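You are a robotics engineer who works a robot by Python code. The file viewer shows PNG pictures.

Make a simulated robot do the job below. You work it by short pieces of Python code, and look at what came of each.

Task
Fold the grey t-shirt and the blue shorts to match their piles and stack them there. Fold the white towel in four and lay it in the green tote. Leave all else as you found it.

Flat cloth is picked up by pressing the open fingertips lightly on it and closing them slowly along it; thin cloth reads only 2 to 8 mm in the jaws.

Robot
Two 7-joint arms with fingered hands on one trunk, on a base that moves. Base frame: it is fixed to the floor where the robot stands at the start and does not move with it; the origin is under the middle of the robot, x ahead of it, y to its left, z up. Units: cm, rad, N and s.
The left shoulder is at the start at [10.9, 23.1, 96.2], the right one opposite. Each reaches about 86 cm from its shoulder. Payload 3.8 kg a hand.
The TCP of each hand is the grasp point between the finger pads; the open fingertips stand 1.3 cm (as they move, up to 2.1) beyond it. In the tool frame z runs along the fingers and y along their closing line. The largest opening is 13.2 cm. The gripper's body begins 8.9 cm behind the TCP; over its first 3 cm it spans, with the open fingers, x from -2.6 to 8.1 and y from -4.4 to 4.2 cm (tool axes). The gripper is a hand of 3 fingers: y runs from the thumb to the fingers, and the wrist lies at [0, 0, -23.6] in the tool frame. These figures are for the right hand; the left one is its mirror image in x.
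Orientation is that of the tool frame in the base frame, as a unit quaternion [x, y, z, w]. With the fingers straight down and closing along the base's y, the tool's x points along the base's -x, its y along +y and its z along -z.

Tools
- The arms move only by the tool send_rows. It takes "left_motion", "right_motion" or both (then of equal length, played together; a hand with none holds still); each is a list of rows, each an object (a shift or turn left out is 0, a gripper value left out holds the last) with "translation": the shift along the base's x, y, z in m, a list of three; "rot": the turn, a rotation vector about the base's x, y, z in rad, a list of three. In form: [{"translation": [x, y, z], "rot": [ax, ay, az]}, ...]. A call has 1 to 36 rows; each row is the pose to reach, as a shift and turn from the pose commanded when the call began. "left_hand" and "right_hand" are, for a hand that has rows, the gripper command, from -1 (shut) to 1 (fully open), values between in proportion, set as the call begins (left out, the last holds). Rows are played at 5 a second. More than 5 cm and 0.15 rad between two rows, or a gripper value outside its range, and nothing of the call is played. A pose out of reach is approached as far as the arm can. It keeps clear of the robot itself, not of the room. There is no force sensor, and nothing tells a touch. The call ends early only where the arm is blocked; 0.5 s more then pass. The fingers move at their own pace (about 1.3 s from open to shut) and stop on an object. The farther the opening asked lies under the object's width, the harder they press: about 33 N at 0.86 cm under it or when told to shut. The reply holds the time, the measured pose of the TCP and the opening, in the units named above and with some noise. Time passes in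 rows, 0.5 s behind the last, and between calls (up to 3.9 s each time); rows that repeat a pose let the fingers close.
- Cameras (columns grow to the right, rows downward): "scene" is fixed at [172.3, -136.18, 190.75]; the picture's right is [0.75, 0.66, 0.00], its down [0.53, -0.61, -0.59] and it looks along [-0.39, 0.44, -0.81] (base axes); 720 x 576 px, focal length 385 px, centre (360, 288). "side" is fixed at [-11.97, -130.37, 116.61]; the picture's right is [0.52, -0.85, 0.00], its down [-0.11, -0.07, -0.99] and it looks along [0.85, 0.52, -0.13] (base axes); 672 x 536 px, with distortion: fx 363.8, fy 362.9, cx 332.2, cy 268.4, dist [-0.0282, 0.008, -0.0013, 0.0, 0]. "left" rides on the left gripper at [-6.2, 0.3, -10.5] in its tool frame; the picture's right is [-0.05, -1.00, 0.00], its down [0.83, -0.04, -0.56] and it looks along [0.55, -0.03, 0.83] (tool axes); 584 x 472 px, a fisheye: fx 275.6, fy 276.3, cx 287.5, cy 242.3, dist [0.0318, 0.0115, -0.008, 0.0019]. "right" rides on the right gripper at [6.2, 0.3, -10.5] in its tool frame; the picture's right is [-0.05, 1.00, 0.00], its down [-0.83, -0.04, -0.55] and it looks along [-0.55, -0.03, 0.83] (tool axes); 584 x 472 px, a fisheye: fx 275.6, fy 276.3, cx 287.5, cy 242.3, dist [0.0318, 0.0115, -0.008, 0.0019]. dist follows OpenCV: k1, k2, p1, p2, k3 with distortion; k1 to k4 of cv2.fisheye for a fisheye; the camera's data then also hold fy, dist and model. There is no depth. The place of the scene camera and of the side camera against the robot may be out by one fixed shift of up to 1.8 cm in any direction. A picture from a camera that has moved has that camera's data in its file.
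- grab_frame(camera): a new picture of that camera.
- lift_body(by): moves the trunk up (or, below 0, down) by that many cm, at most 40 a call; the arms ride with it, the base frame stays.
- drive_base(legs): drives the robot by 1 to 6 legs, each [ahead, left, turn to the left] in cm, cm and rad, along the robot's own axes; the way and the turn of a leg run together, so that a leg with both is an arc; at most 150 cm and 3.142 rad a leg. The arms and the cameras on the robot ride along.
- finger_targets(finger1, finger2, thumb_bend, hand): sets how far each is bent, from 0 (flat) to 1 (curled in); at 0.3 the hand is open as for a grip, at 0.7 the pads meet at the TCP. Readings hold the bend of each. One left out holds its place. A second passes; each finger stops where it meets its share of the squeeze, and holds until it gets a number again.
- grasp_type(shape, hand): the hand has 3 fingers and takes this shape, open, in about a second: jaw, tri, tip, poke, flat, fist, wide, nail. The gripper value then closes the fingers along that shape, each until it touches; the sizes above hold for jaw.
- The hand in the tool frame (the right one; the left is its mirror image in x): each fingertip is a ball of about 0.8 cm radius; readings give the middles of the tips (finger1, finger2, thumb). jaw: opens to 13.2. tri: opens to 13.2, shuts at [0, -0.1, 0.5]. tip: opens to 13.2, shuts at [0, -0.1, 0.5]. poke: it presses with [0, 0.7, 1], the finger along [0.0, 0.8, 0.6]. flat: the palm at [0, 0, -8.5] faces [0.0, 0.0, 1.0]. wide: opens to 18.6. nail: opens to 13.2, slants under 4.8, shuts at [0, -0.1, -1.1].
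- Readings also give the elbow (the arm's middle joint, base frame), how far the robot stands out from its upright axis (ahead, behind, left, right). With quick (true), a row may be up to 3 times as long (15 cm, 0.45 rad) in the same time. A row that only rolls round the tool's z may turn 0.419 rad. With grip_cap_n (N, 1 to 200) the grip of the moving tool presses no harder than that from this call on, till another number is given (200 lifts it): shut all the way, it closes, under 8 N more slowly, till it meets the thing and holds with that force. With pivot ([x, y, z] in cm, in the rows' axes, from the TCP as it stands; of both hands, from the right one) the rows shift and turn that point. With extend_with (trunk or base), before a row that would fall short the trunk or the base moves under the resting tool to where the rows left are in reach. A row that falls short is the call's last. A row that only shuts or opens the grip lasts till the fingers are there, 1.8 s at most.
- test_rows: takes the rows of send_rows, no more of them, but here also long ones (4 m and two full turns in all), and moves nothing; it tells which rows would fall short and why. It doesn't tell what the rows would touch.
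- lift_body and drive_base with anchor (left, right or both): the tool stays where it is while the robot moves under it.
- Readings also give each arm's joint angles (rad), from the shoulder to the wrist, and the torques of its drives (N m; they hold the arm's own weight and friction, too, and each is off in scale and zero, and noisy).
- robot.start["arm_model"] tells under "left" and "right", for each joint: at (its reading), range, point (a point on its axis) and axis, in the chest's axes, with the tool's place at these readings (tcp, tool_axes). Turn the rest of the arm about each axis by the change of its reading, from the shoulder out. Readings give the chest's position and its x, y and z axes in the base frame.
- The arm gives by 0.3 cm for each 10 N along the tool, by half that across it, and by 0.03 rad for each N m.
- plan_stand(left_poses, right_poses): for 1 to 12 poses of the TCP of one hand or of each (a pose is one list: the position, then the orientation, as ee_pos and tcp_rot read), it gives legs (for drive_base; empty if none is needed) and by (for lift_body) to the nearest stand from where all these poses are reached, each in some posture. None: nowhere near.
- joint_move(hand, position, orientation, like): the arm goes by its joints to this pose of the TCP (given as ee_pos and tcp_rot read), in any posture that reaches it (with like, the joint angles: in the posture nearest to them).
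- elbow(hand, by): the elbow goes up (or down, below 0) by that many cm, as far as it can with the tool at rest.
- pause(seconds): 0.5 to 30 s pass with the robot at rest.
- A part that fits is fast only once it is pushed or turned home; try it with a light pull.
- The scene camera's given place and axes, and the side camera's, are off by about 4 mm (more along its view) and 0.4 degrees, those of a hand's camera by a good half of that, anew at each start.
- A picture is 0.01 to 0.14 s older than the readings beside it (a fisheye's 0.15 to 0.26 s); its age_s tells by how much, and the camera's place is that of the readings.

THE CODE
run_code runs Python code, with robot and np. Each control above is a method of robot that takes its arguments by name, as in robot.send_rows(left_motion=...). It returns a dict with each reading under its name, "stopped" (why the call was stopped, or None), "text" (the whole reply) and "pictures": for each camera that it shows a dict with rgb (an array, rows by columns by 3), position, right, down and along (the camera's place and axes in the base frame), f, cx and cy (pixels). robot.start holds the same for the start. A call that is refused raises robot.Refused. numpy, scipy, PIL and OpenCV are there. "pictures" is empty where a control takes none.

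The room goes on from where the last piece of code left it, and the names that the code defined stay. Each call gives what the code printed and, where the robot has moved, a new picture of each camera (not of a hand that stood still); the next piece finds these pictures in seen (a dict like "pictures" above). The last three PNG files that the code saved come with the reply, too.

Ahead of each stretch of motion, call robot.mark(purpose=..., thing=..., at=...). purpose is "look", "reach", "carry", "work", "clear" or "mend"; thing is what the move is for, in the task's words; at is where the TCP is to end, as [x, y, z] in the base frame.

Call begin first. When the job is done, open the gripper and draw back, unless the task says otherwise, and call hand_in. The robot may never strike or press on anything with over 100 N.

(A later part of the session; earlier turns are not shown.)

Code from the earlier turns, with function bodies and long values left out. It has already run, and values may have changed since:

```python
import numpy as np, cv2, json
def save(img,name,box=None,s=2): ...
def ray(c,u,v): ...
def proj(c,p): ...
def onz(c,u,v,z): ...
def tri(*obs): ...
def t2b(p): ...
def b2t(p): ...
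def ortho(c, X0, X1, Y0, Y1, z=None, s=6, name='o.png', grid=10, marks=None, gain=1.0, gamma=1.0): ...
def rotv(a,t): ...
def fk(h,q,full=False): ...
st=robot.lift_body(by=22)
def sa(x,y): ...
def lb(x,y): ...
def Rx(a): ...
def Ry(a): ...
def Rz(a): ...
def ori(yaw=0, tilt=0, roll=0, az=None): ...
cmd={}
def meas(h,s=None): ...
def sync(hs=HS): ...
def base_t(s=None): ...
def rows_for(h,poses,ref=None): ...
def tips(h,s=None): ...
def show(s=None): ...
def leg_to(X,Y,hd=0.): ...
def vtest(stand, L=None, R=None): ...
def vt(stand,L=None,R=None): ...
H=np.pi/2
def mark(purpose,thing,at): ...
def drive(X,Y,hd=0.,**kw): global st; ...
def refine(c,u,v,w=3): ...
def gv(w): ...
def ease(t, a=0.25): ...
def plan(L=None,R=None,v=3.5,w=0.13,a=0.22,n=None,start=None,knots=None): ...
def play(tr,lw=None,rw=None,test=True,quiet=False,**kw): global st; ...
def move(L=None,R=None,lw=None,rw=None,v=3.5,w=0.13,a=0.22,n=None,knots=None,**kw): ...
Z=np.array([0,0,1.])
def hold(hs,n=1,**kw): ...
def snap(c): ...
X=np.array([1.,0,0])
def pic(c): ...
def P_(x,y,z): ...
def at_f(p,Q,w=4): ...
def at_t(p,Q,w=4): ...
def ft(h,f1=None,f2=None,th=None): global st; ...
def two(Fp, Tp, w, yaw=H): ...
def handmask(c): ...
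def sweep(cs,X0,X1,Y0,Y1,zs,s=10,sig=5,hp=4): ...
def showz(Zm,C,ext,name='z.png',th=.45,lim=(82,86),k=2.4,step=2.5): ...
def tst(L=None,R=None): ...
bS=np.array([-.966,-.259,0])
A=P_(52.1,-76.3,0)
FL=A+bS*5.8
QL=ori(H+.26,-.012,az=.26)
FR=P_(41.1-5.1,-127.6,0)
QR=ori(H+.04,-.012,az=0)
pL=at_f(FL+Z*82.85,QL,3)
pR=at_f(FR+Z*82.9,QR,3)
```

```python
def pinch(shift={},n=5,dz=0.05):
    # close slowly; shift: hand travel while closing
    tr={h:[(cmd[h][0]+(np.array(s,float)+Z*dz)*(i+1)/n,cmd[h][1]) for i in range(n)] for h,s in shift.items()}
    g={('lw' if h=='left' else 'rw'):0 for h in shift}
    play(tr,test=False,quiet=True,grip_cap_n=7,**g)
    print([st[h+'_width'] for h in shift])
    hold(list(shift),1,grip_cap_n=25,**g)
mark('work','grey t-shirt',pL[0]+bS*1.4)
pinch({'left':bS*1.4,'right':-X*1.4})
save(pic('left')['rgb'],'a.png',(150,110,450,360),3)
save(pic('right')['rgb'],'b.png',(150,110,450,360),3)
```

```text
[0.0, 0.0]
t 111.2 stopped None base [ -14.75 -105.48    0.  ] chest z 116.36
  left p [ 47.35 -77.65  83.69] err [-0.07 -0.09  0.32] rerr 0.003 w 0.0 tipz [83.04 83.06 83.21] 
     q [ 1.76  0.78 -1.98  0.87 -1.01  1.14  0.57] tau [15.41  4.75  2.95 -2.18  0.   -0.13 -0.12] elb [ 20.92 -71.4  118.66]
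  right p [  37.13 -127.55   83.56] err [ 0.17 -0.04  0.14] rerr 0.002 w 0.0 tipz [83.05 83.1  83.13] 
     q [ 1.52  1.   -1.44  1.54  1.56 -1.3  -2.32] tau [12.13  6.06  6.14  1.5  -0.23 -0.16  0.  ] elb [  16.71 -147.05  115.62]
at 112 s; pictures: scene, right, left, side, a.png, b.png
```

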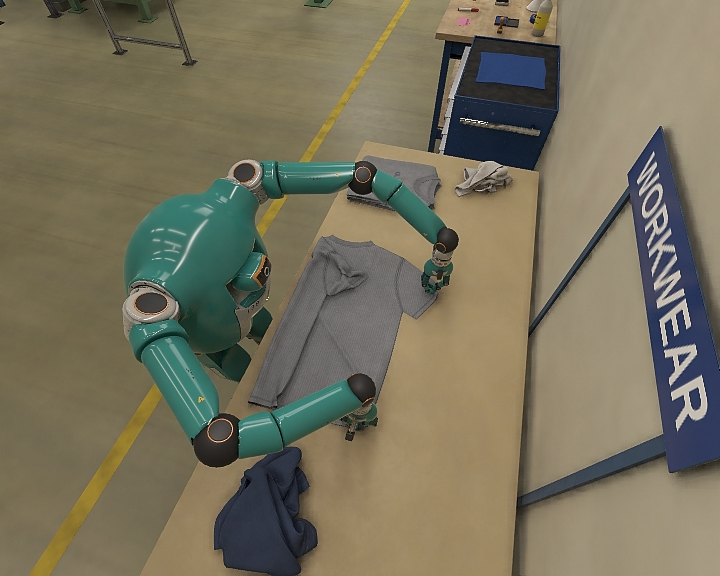

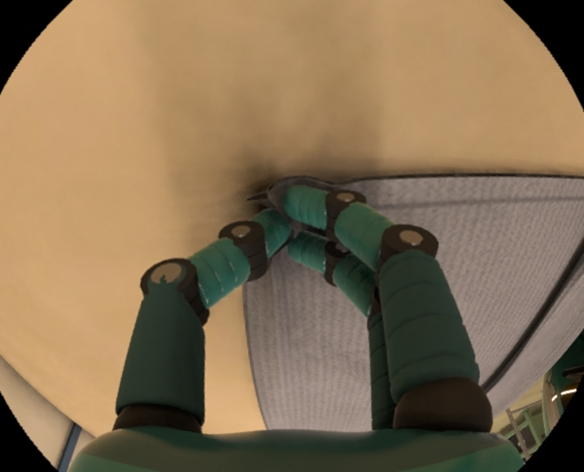

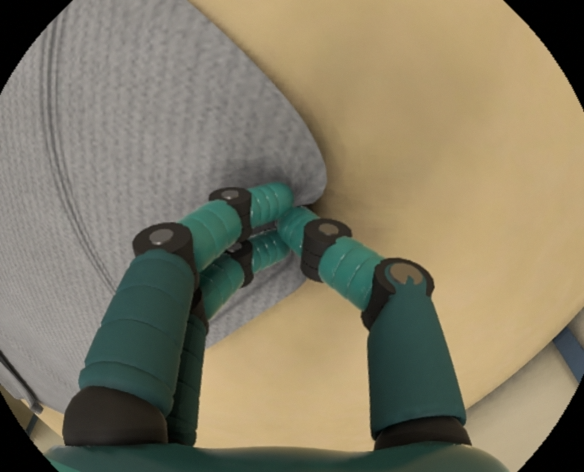

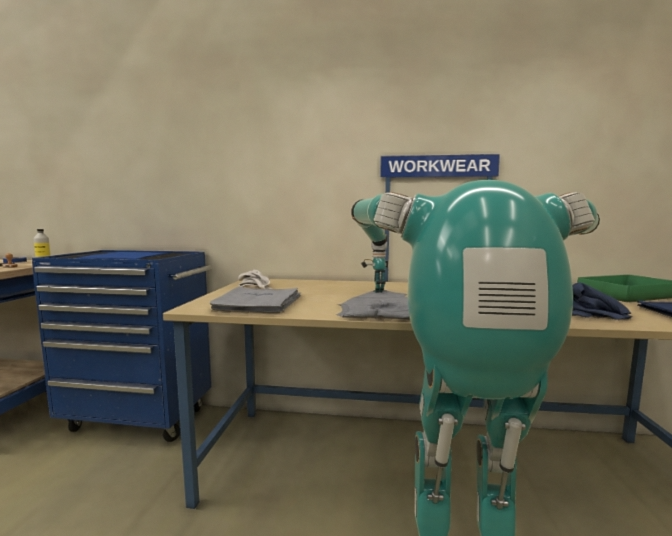

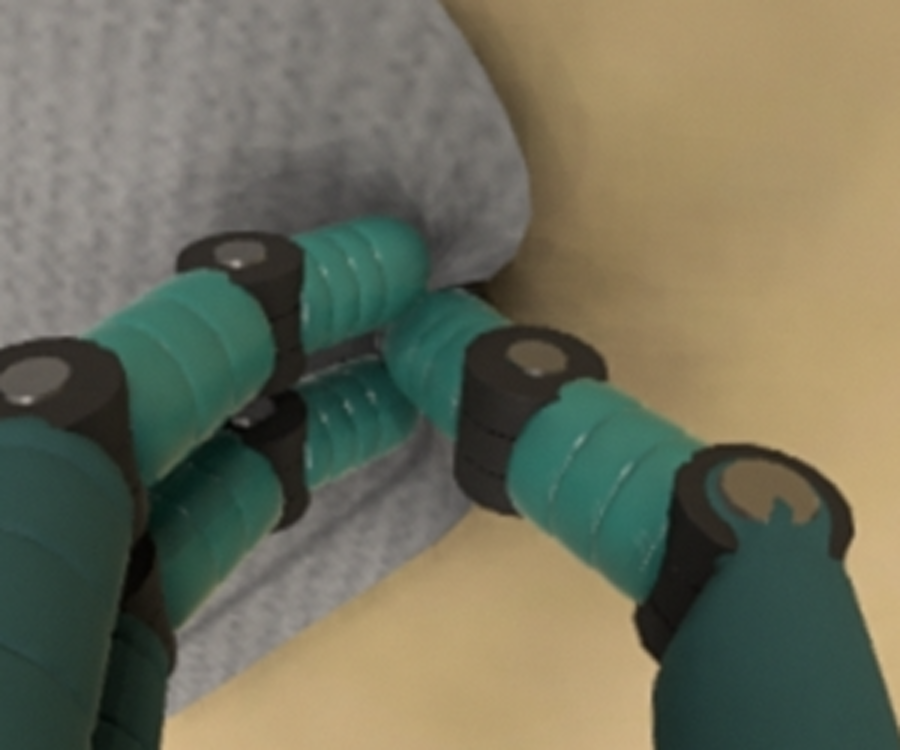

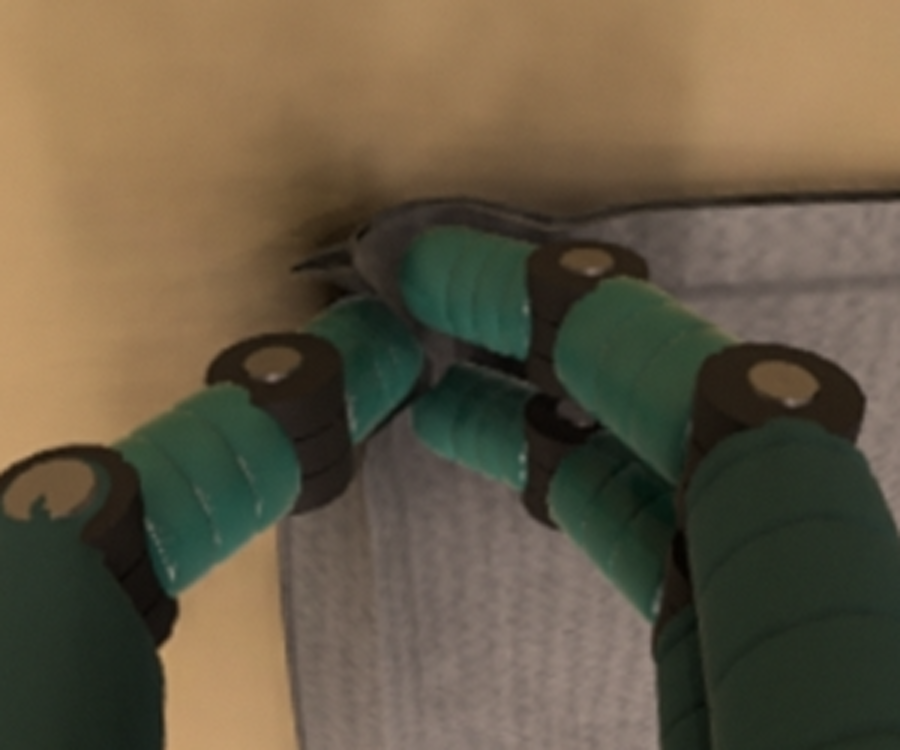

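```python
mark('work','grey t-shirt',P_(14,-78.8,86))
move(L=[(P_(45.8,-77.8,88.5),ori(H+.22,.05,az=0))],R=[(P_(36.4,-127.6,86),ori(H+.04))],v=1.6)
```

```text
t 112.9 stopped None base [ -14.75 -105.48    0.  ] chest z 116.16
  left p [ 45.85 -77.6   88.47] err [ 0.05  0.2  -0.03] rerr 0.006 w 0.0 tipz [87.78 87.78 88.02] 
     q [ 1.91  0.92 -2.05  1.16 -1.05  1.06  0.66] tau [17.7   5.09  4.84 -2.88 -0.06  0.08 -0.13] elb [ 19.11 -68.61 124.17]
  right p [  36.47 -127.54   86.14] err [0.07 0.06 0.14] rerr 0.006 w 0.0 tipz [85.62 85.64 85.72] 
     q [ 1.56  1.04 -1.45  1.61  1.59 -1.32 -2.29] tau [13.81  5.76  7.55  1.01 -0.26 -0.04 -0.12] elb [  16.2  -148.27  117.35]
at 113 s; pictures: scene, right, left, side
```

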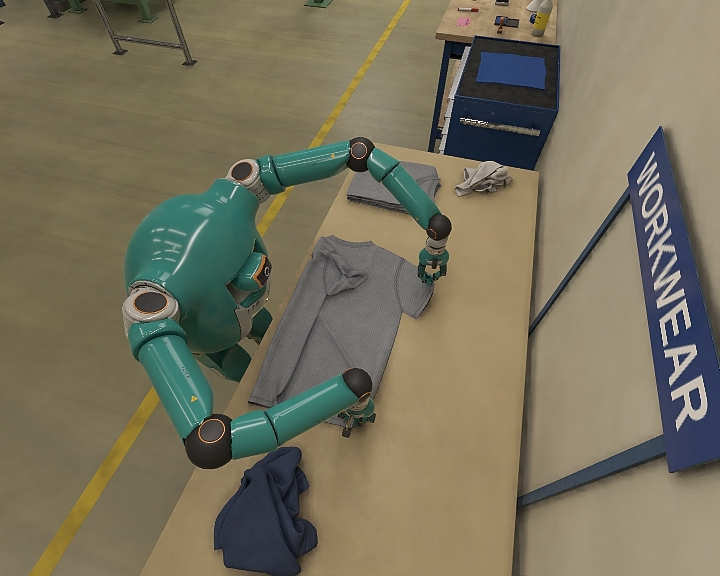

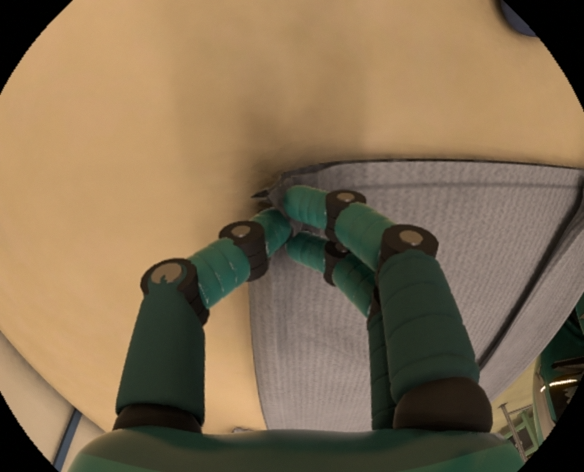

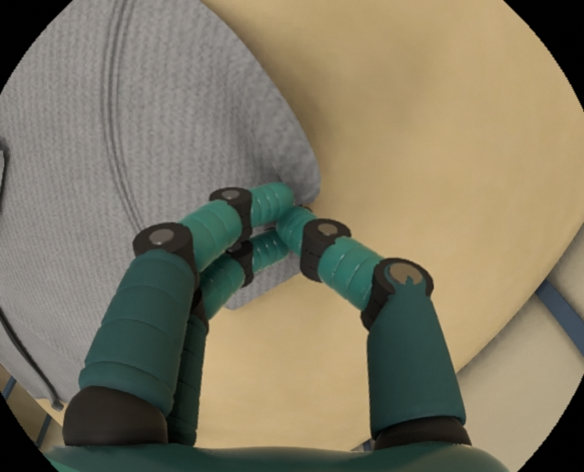

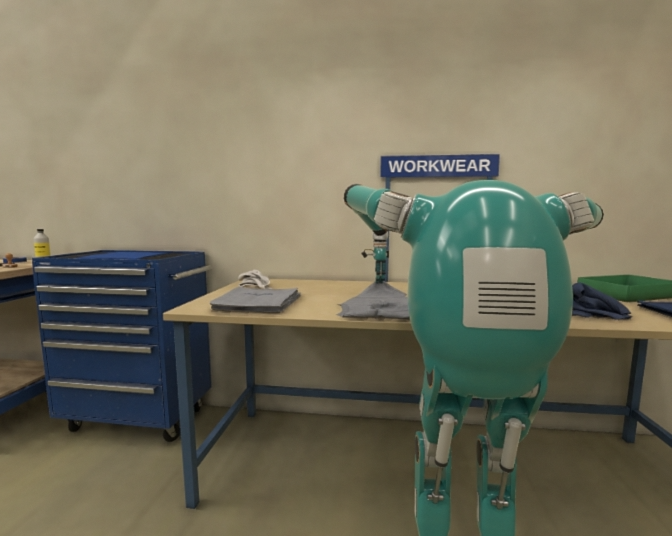

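```python
move(L=[(P_(39.5,-77.8,96),ori(H+.15,.1,az=0)),(P_(29.5,-78,100.3),ori(H,.05,az=0)),(P_(20,-78.2,95.5),ori(H-.15,-.05,az=0)),(P_(15.3,-78.3,88),ori(H-.28,-.12,az=0))],
     R=[(P_(34.3,-127.7,88.3),ori(H+.04,.05,az=0)),(P_(31,-127.8,89.3),ori(H+.04,.12,az=0)),(P_(28.2,-127.9,88),ori(H+.04,.2,az=0)),(P_(26.8,-128,86),ori(H+.04,.25,az=0))],v=2.5)
ortho(pic('scene'),-5,50,-140,-50,z=82.9,name='a.png',s=12,grid=5)
```

```text
t 122.0 stopped None base [ -14.75 -105.48    0.  ] chest z 116.11
  left p [ 15.27 -78.34  87.71] err [-0.03 -0.04 -0.29] rerr 0.003 w 0.0 tipz [87.14 87.11 87.14] 
     q [ 2.04  1.48 -2.15  2.37 -1.52  1.03  0.87] tau [ 9.53  0.9   4.54 -0.31  0.07  0.09 -0.1 ] elb [  6.6  -56.52 127.72]
  right p [  26.87 -127.9    85.93] err [ 0.07  0.1  -0.07] rerr 0.008 w 0.0 tipz [85.29 85.29 85.68] 
     q [ 1.48  1.3  -1.48  2.24  1.16 -1.2  -1.81] tau [ 9.61  5.76  6.83  2.05 -0.51  0.1  -0.03] elb [  10.53 -154.05  118.36]
at 122 s; pictures: scene, right, left, side, a.png
```

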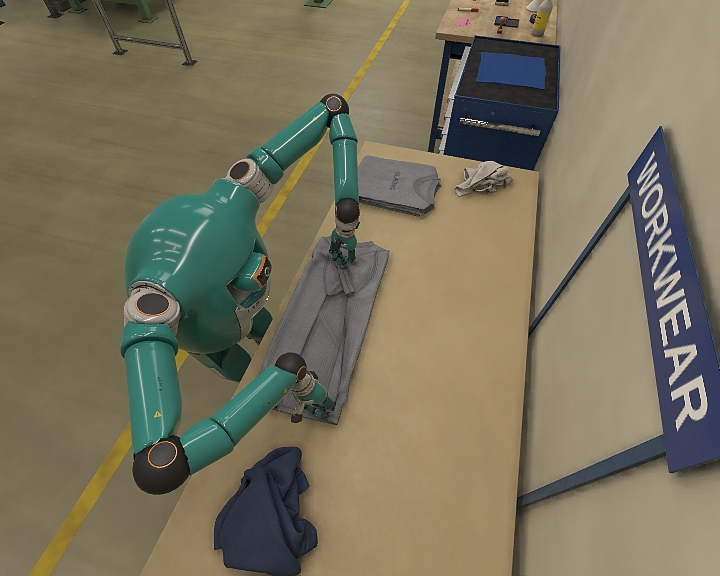

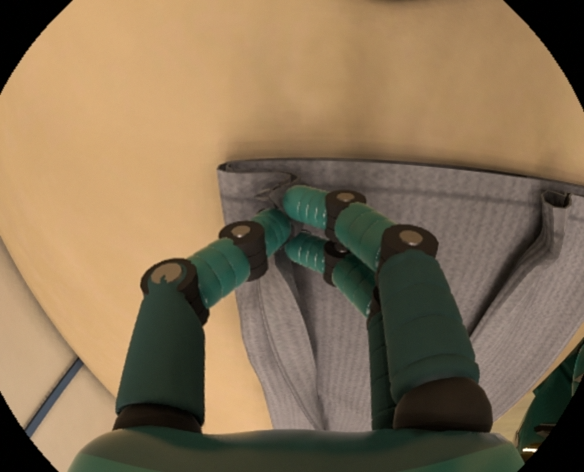

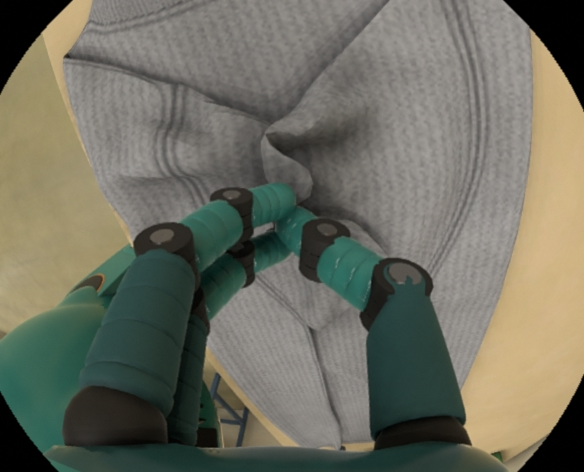

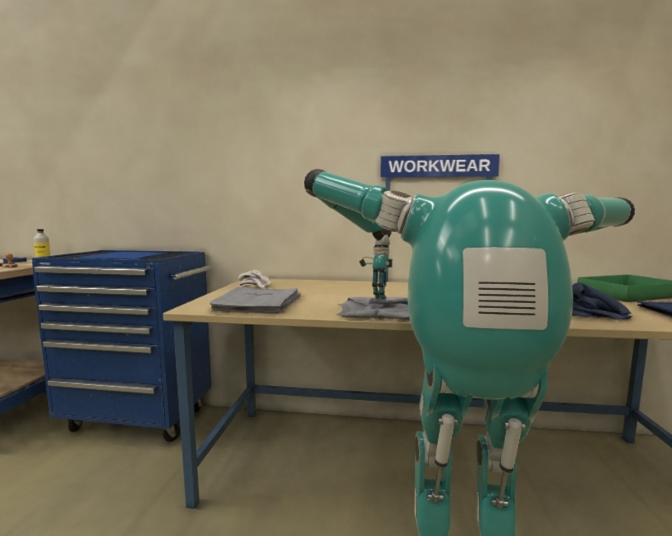

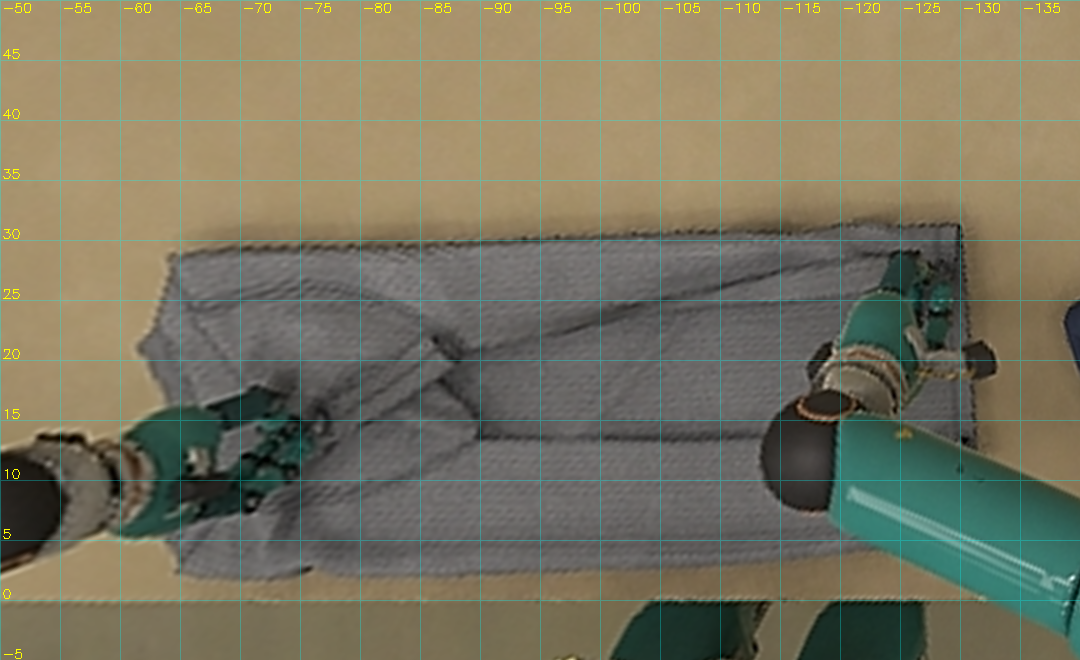

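```python
move(L=[(P_(12.2,-78.4,86.3),ori(H-.3,-.15,az=0))],R=[(P_(25.6,-128,85.2),ori(H+.04,.1,az=0))],v=1.5,quiet=True)
ortho(pic('scene'),-5,50,-140,-50,z=82.9,name='b.png',s=12,grid=5)
mark('clear','grey t-shirt',P_(12,-78.4,89))
move(L=[(P_(11.6,-78.3,86.6),ori(H-.3,-.17,az=0)),(P_(12,-78.4,90),ori(H-.3,-.25,az=0))],R=[(P_(25,-128,85.4),ori(H+.04,0.05,az=0)),(P_(26,-128,88),ori(H+.04,-.2,az=0))],lw=3.5,rw=3.5,n=6,knots=[1,1])
ortho(pic('scene'),-5,50,-140,-50,z=82.9,name='a.png',s=12,grid=5)
```

```text
t 125.1 stopped None base [ -14.75 -105.48    0.  ] chest z 116.55
  left p [ 12.03 -78.49  89.8 ] err [ 0.03 -0.09 -0.2 ] rerr 0.003 w 3.63 tipz [89.76 89.95 88.74] 
     q [ 2.05  1.5  -2.12  2.38 -1.36  1.12  0.78] tau [ 9.17  0.3   4.8  -0.04  0.07  0.1  -0.07] elb [  5.81 -56.08 128.74]
  right p [  26.12 -128.     88.08] err [0.12 0.   0.08] rerr 0.002 w 3.63 tipz [88.11 88.12 87.17] 
     q [ 1.57  1.18 -1.46  1.88  1.74 -1.41 -2.18] tau [12.33  5.77  7.55  1.6  -0.13 -0.12 -0.03] elb [  13.49 -151.48  119.1 ]
at 125 s; pictures: scene, right, left, side, b.png, a.png
```

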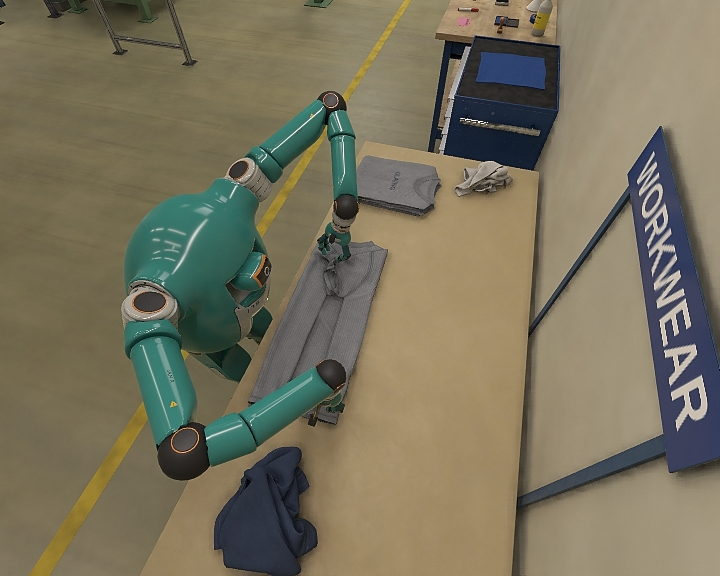

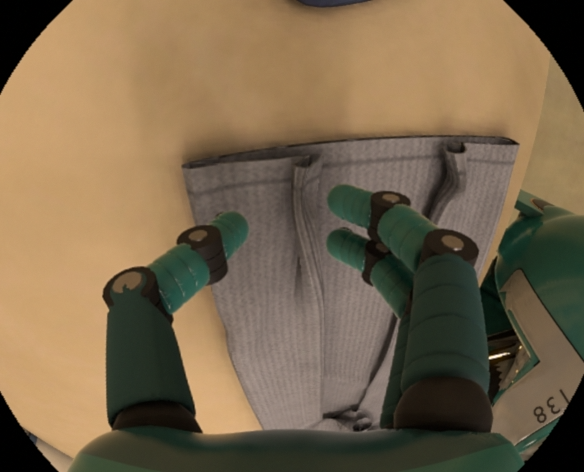

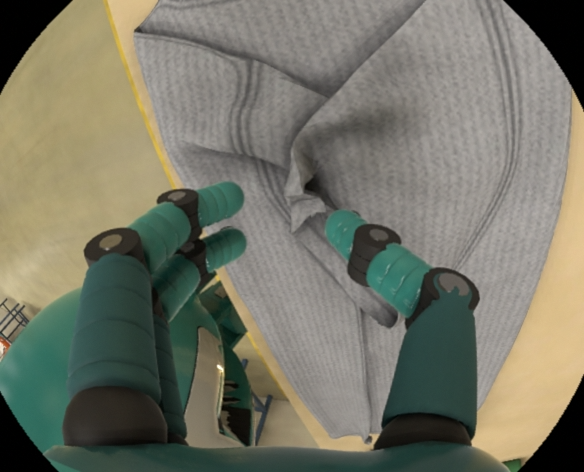

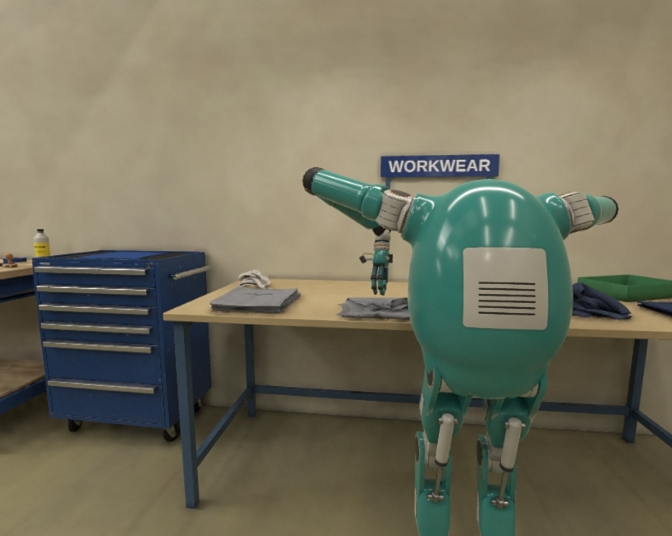

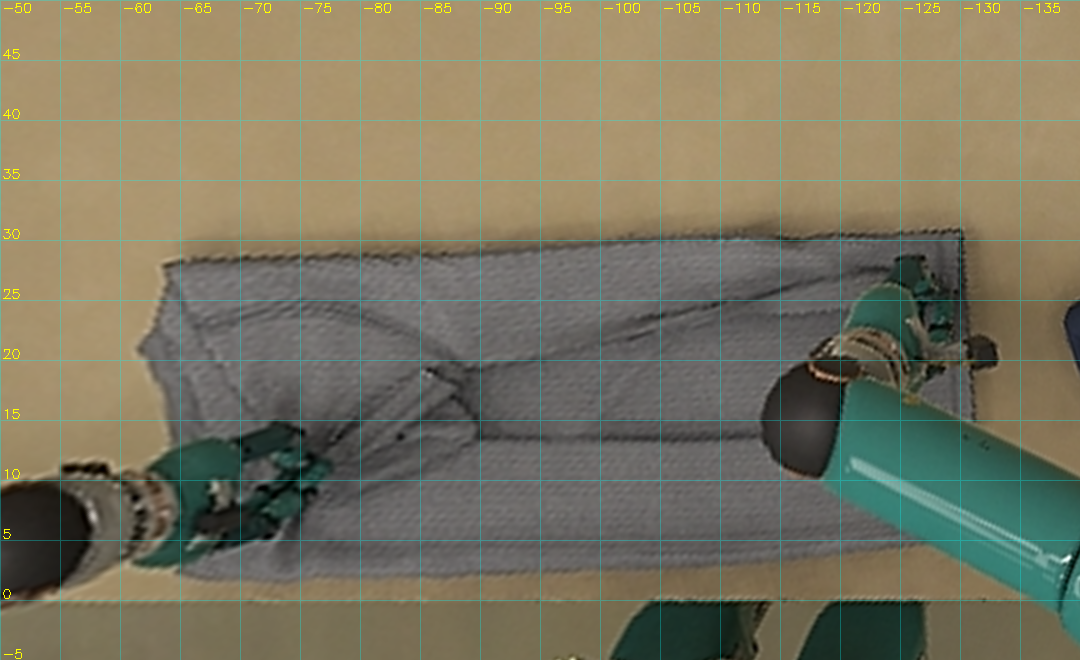

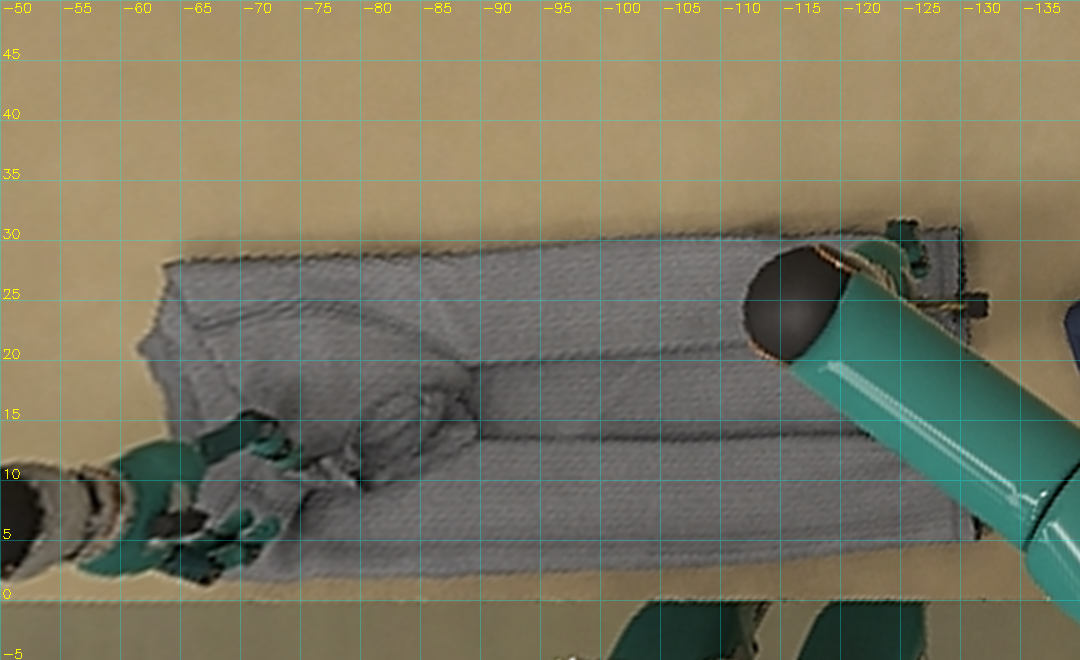

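```python
save(seen['side']['rgb'],'c.png',(325,270,415,330),10)
save(seen['scene']['rgb'],'b.png',(300,230,400,320),9)
print(b2t(tri((seen['left'],293,230),(seen['scene'],334,270))[0]))
for stand in ((-24,-116,0),(-24,-120,0),(-22,-122,0),(-25,-112,-.2)):
  for yl,yr in ((0,0),(np.pi,0)):
    print(stand,yl,yr,vt(stand,L=[([28.5,-127.5,90],ori(yl)),([28.5,-127.5,83.5],ori(yl)),([27.5,-112,102],ori(yl,.3,az=0)),([27,-97,114],ori(yl,.6,az=0))],
      R=[([7.5,-128.5,90],ori(yr)),([7.5,-128.5,83.5],ori(yr)),([6.5,-113,102],ori(yr)),([6,-98,114],ori(yr,.2,az=H))]))
```

```text
[ 11.95 -80.89  85.97]
(-24, -116, 0) 0 0 every row is in reach
(-24, -116, 0) 3.141592653589793 0 every row is in reach
(-24, -120, 0) 0 0 every row is in reach
(-24, -120, 0) 3.141592653589793 0 every row is in reach
(-22, -122, 0) 0 0 every row is in reach
(-22, -122, 0) 3.141592653589793 0 every row is in reach
(-25, -112, -0.2) 0 0 every row is in reach
(-25, -112, -0.2) 3.141592653589793 0 every row is in reach
at 126 s; pictures: scene, side, c.png, b.png
```

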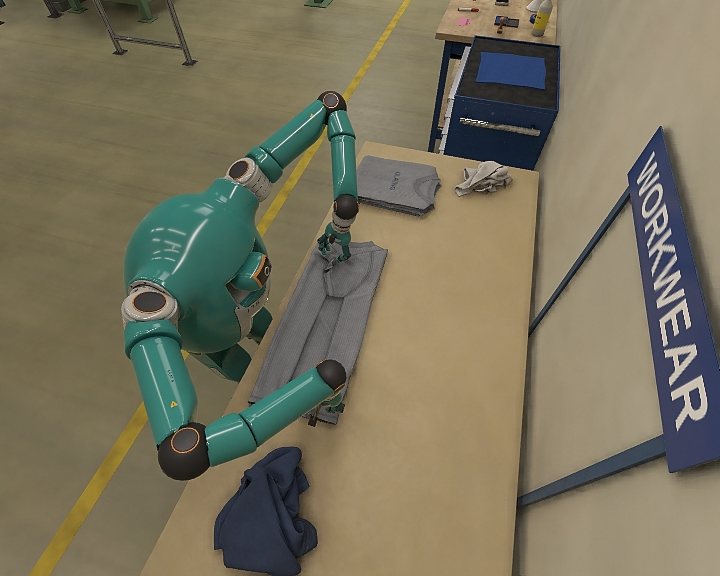

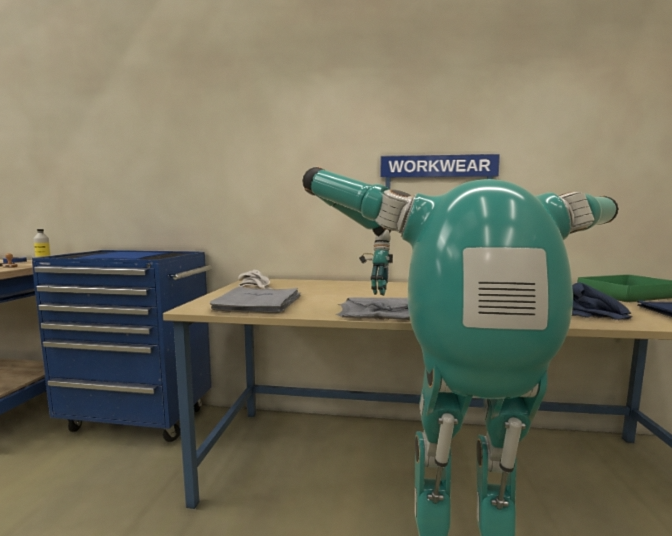

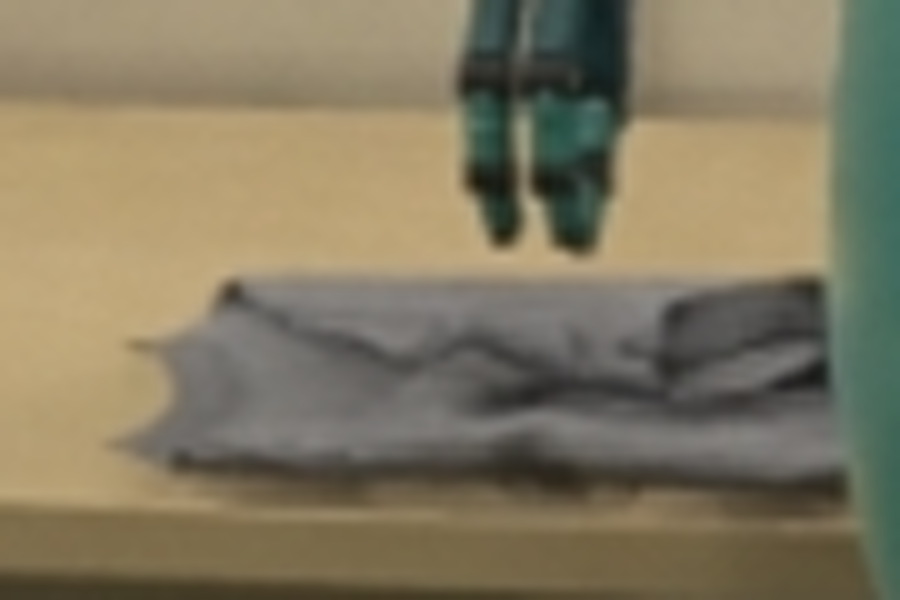

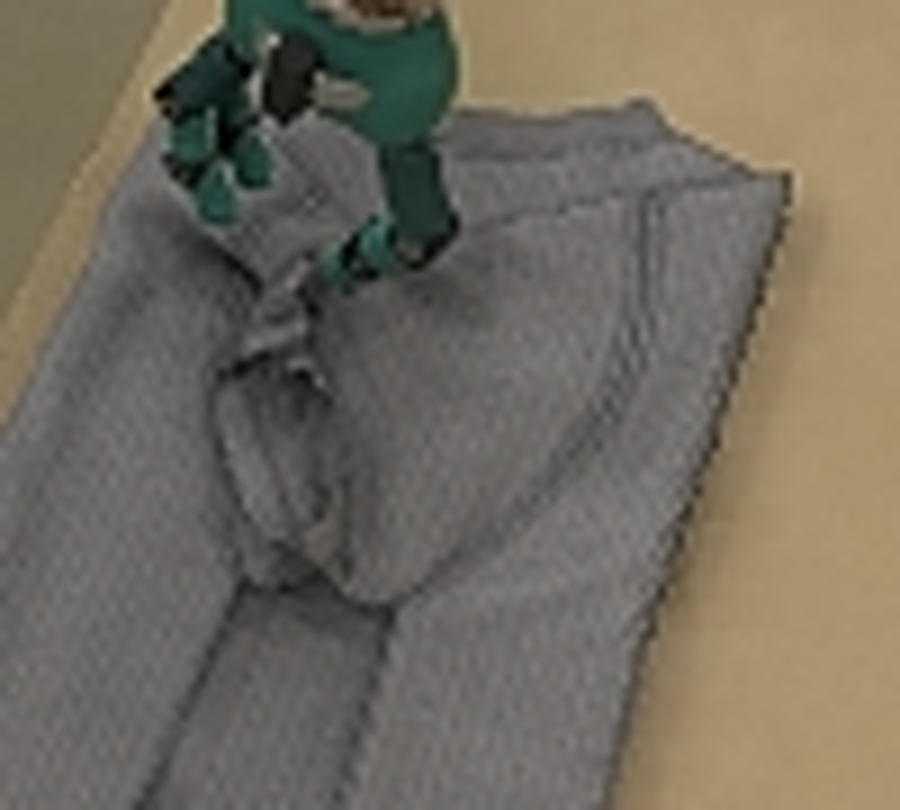

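```python
Q=ori(H-.1,-.2,az=0)
mark('work','grey t-shirt',P_(11,-88,85))
move(L=[(P_(19,-80,88.5),Q),(P_(20.3,-81.3,85.9),Q),(P_(16,-84.5,85.6),Q),(P_(12.3,-87.3,85.0),ori(H-.1,-.3,az=0)),(P_(13,-88.5,91),ori(H-.15,-.3,az=0))],lw=1.0,v=2,knots=[4,2,3,3,3],a=.12)
ortho(pic('scene'),-5,50,-140,-50,z=82.9,name='a.png',s=12,grid=5)
save(pic('side')['rgb'],'c.png',(325,270,415,330),10)
```

```text
t 130.0 stopped None base [ -14.75 -105.48    0.  ] chest z 116.36
  left p [ 12.84 -88.36  91.12] err [-0.16  0.14  0.12] rerr 0.002 w 0.9 tipz [90.89 91.01 90.3 ] 
     q [ 2.08  1.16 -2.    2.3  -1.19  1.06  1.13] tau [11.52  2.16  5.09 -0.89  0.28  0.14 -0.14] elb [ 14.14 -63.97 129.8 ]
  right p [  26.15 -128.     88.03] err [0.15 0.   0.03] rerr 0.002 w 3.63 tipz [88.07 88.07 87.11] 
     q [ 1.57  1.18 -1.46  1.88  1.74 -1.41 -2.18] tau [12.63  6.19  7.49  1.75  0.04 -0.05 -0.03] elb [  13.59 -151.11  118.91]
at 130 s; pictures: scene, left, side, a.png, c.png
```

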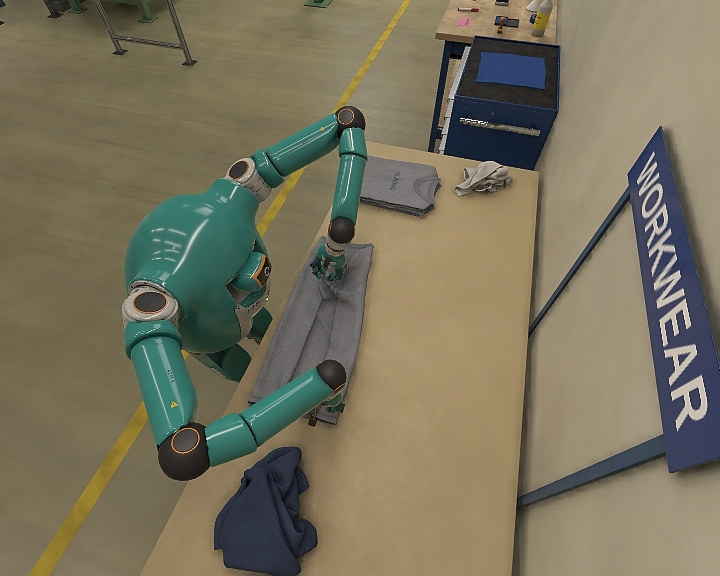

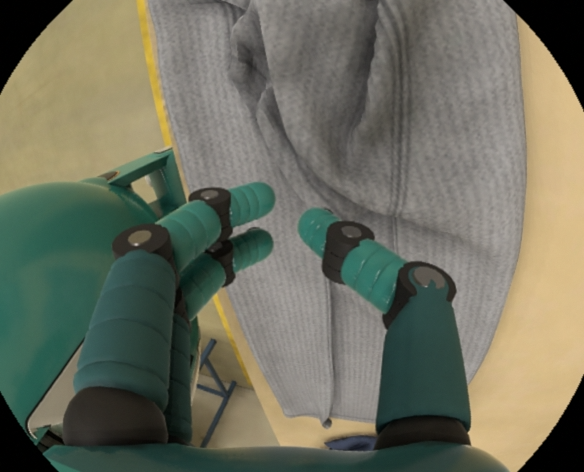

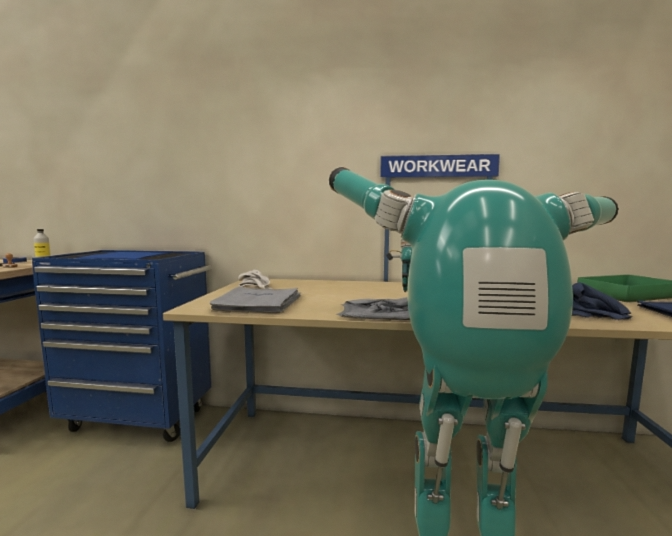

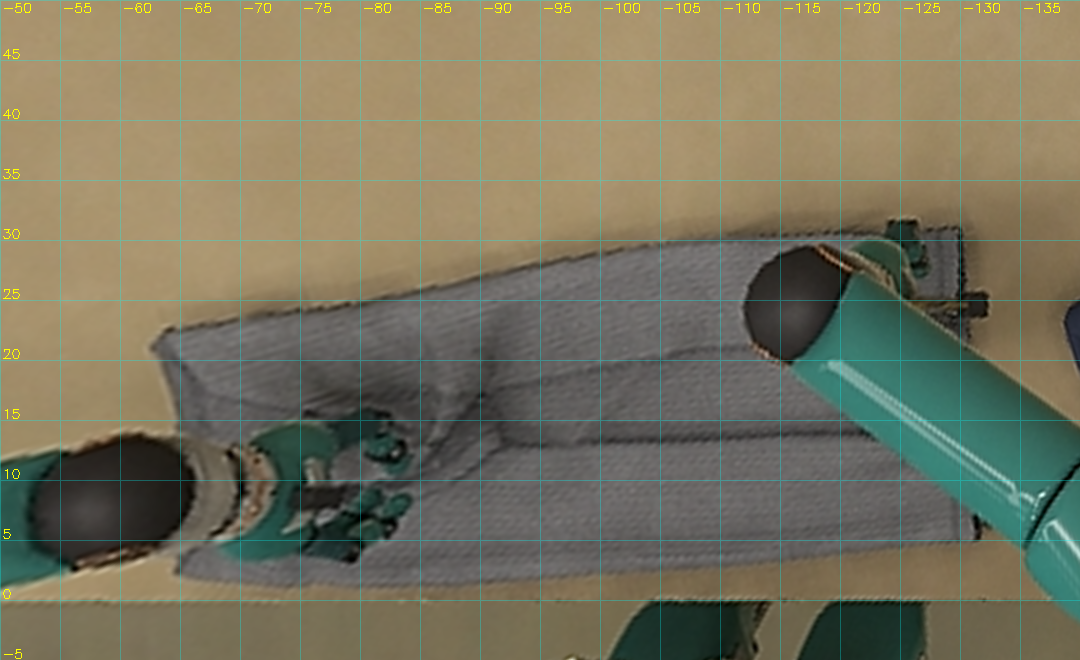

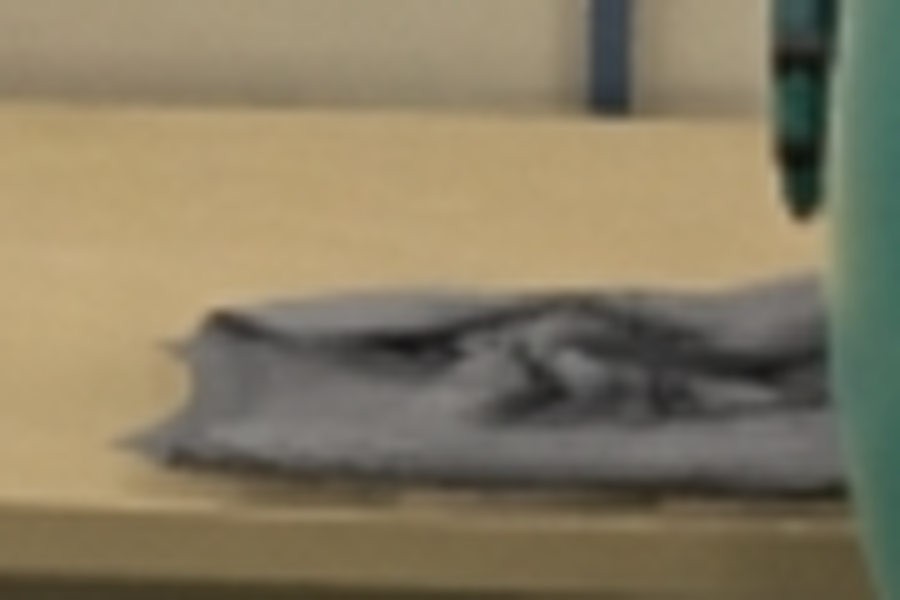

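```python
P6=dict(seen)
mark('mend','grey t-shirt',P_(22,-70,91))
move(L=[(P_(17,-80,93),ori(H-.1,-.15,az=0)),(P_(23,-68,92),ori(H,0))],lw=5,v=3)
ortho(pic('scene'),-5,40,-110,-55,z=83.5,name='a.png',s=18,grid=5)
ortho(pic('left'),-5,40,-110,-55,z=83.5,name='b.png',s=18,grid=5)
save(pic('side')['rgb'],'c.png',(325,270,415,330),10)
```

```text
t 132.4 stopped None base [ -14.75 -105.48    0.  ] chest z 116.39
  left p [ 22.89 -67.95  92.04] err [-0.11  0.05  0.04] rerr 0.005 w 4.9 tipz [91.54 91.61 91.6 ] 
     q [ 2.05  1.7  -2.08  2.1  -1.43  1.14  0.69] tau [ 8.24  0.27  5.79 -1.02 -0.12  0.05 -0.06] elb [  0.29 -53.11 127.95]
  right p [  26.15 -128.01   88.07] err [ 0.15 -0.01  0.07] rerr 0.002 w 3.63 tipz [88.1  88.11 87.16] 
     q [ 1.57  1.18 -1.46  1.88  1.74 -1.41 -2.18] tau [12.42  5.26  7.15  0.97  0.04 -0.09 -0.03] elb [  13.59 -151.11  118.91]
at 132 s; pictures: scene, left, side, a.png, b.png, c.png
```

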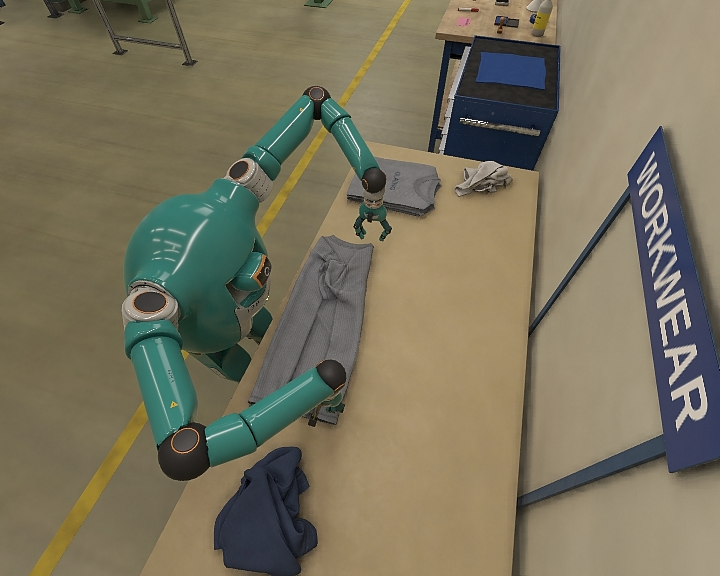

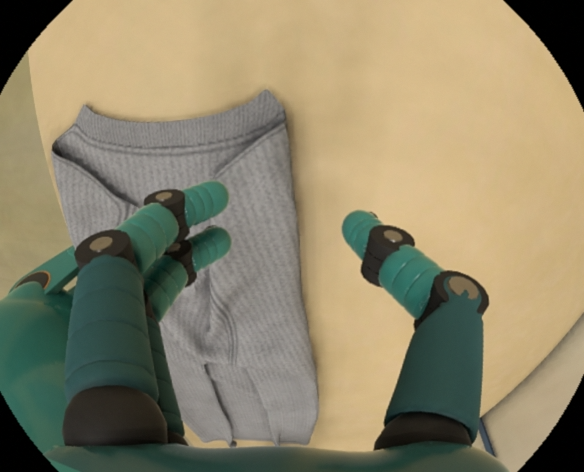

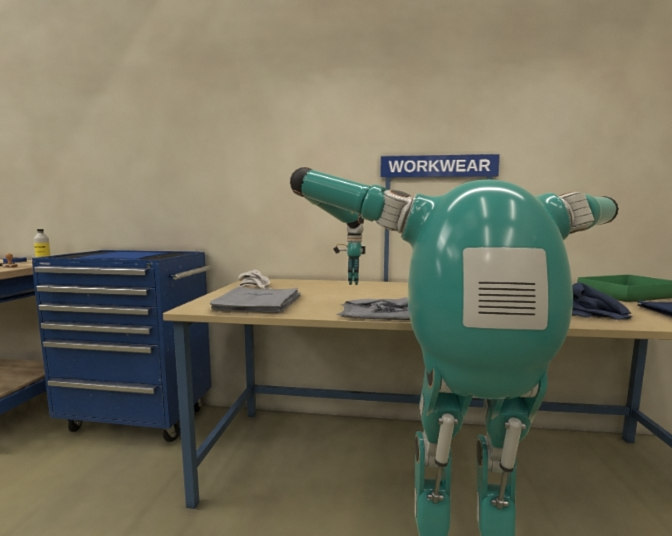

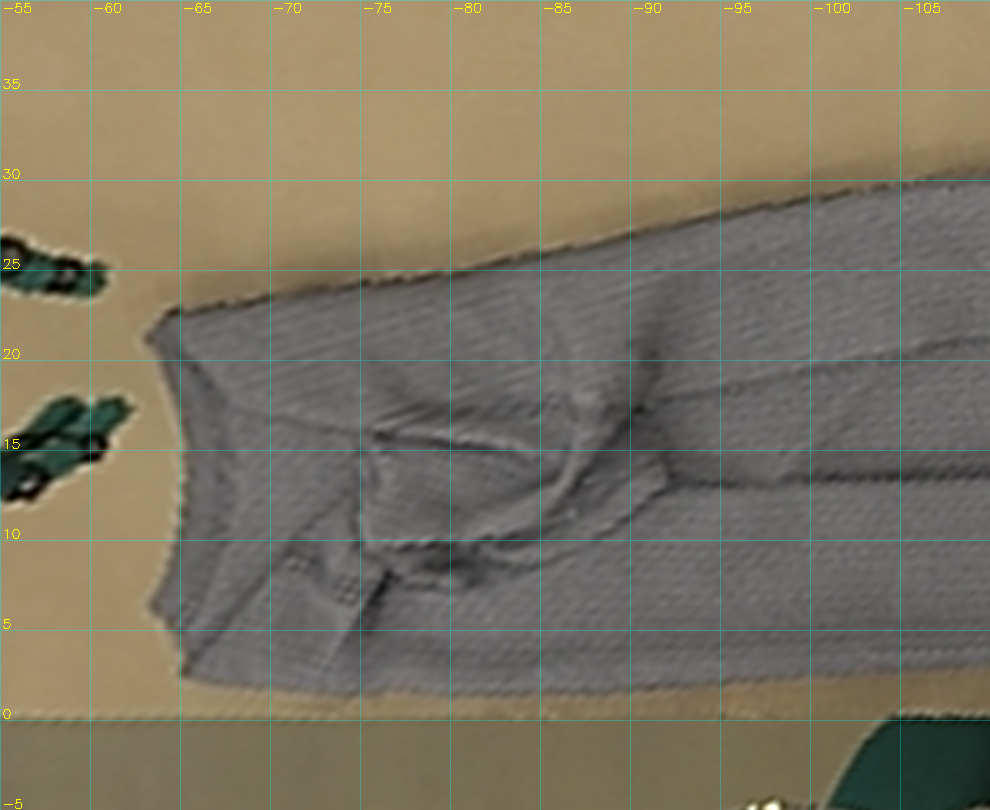

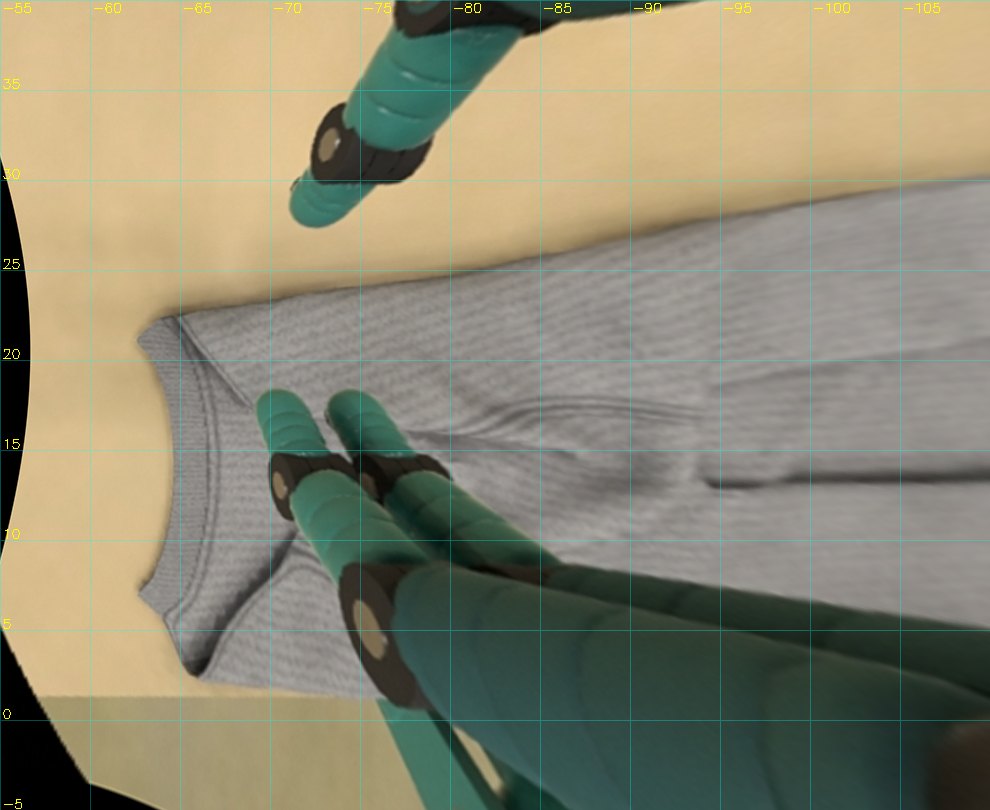

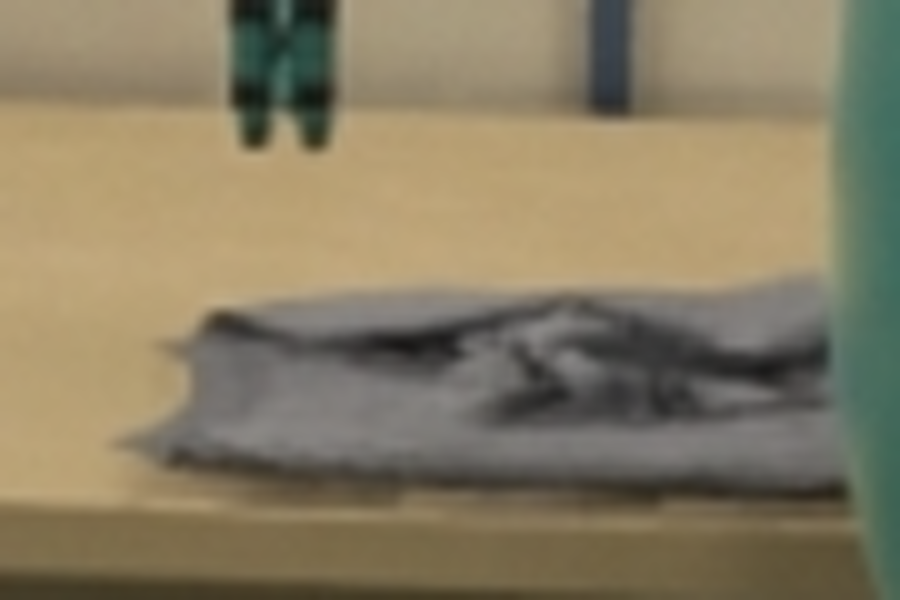

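```python
P7=dict(seen)
mark('mend','grey t-shirt',P_(11,-77,92))
move(L=[(P_(12,-76.5,93),ori(.5,-.25,az=0))],lw=9,v=3)
save(pic('left')['rgb'],'a.png',(130,60,450,400),3)
ortho(pic('left'),0,30,-100,-60,z=84.5,name='b.png',s=24,grid=5)
ortho(P6['left'],0,30,-100,-60,z=84.5,name='c.png',s=24,grid=5)
```

```text
t 134.9 stopped None base [ -14.75 -105.48    0.  ] chest z 116.37
  left p [ 12.1  -76.46  93.09] err [0.1  0.04 0.09] rerr 0.002 w 8.79 tipz [92.87 93.43 92.07] 
     q [ 2.09  1.62 -2.05  2.39 -1.29  1.26 -0.08] tau [ 8.26  0.15  5.04 -0.65  0.23  0.1  -0.14] elb [  2.52 -54.27 128.64]
  right p [  26.17 -128.01   88.06] err [ 0.17 -0.01  0.06] rerr 0.002 w 3.63 tipz [88.09 88.1  87.15] 
     q [ 1.57  1.18 -1.46  1.88  1.74 -1.41 -2.18] tau [12.17  5.9   7.26  0.85  0.07 -0.07 -0.05] elb [  13.59 -151.11  118.91]
at 135 s; pictures: scene, left, side, a.png, b.png, c.png
```

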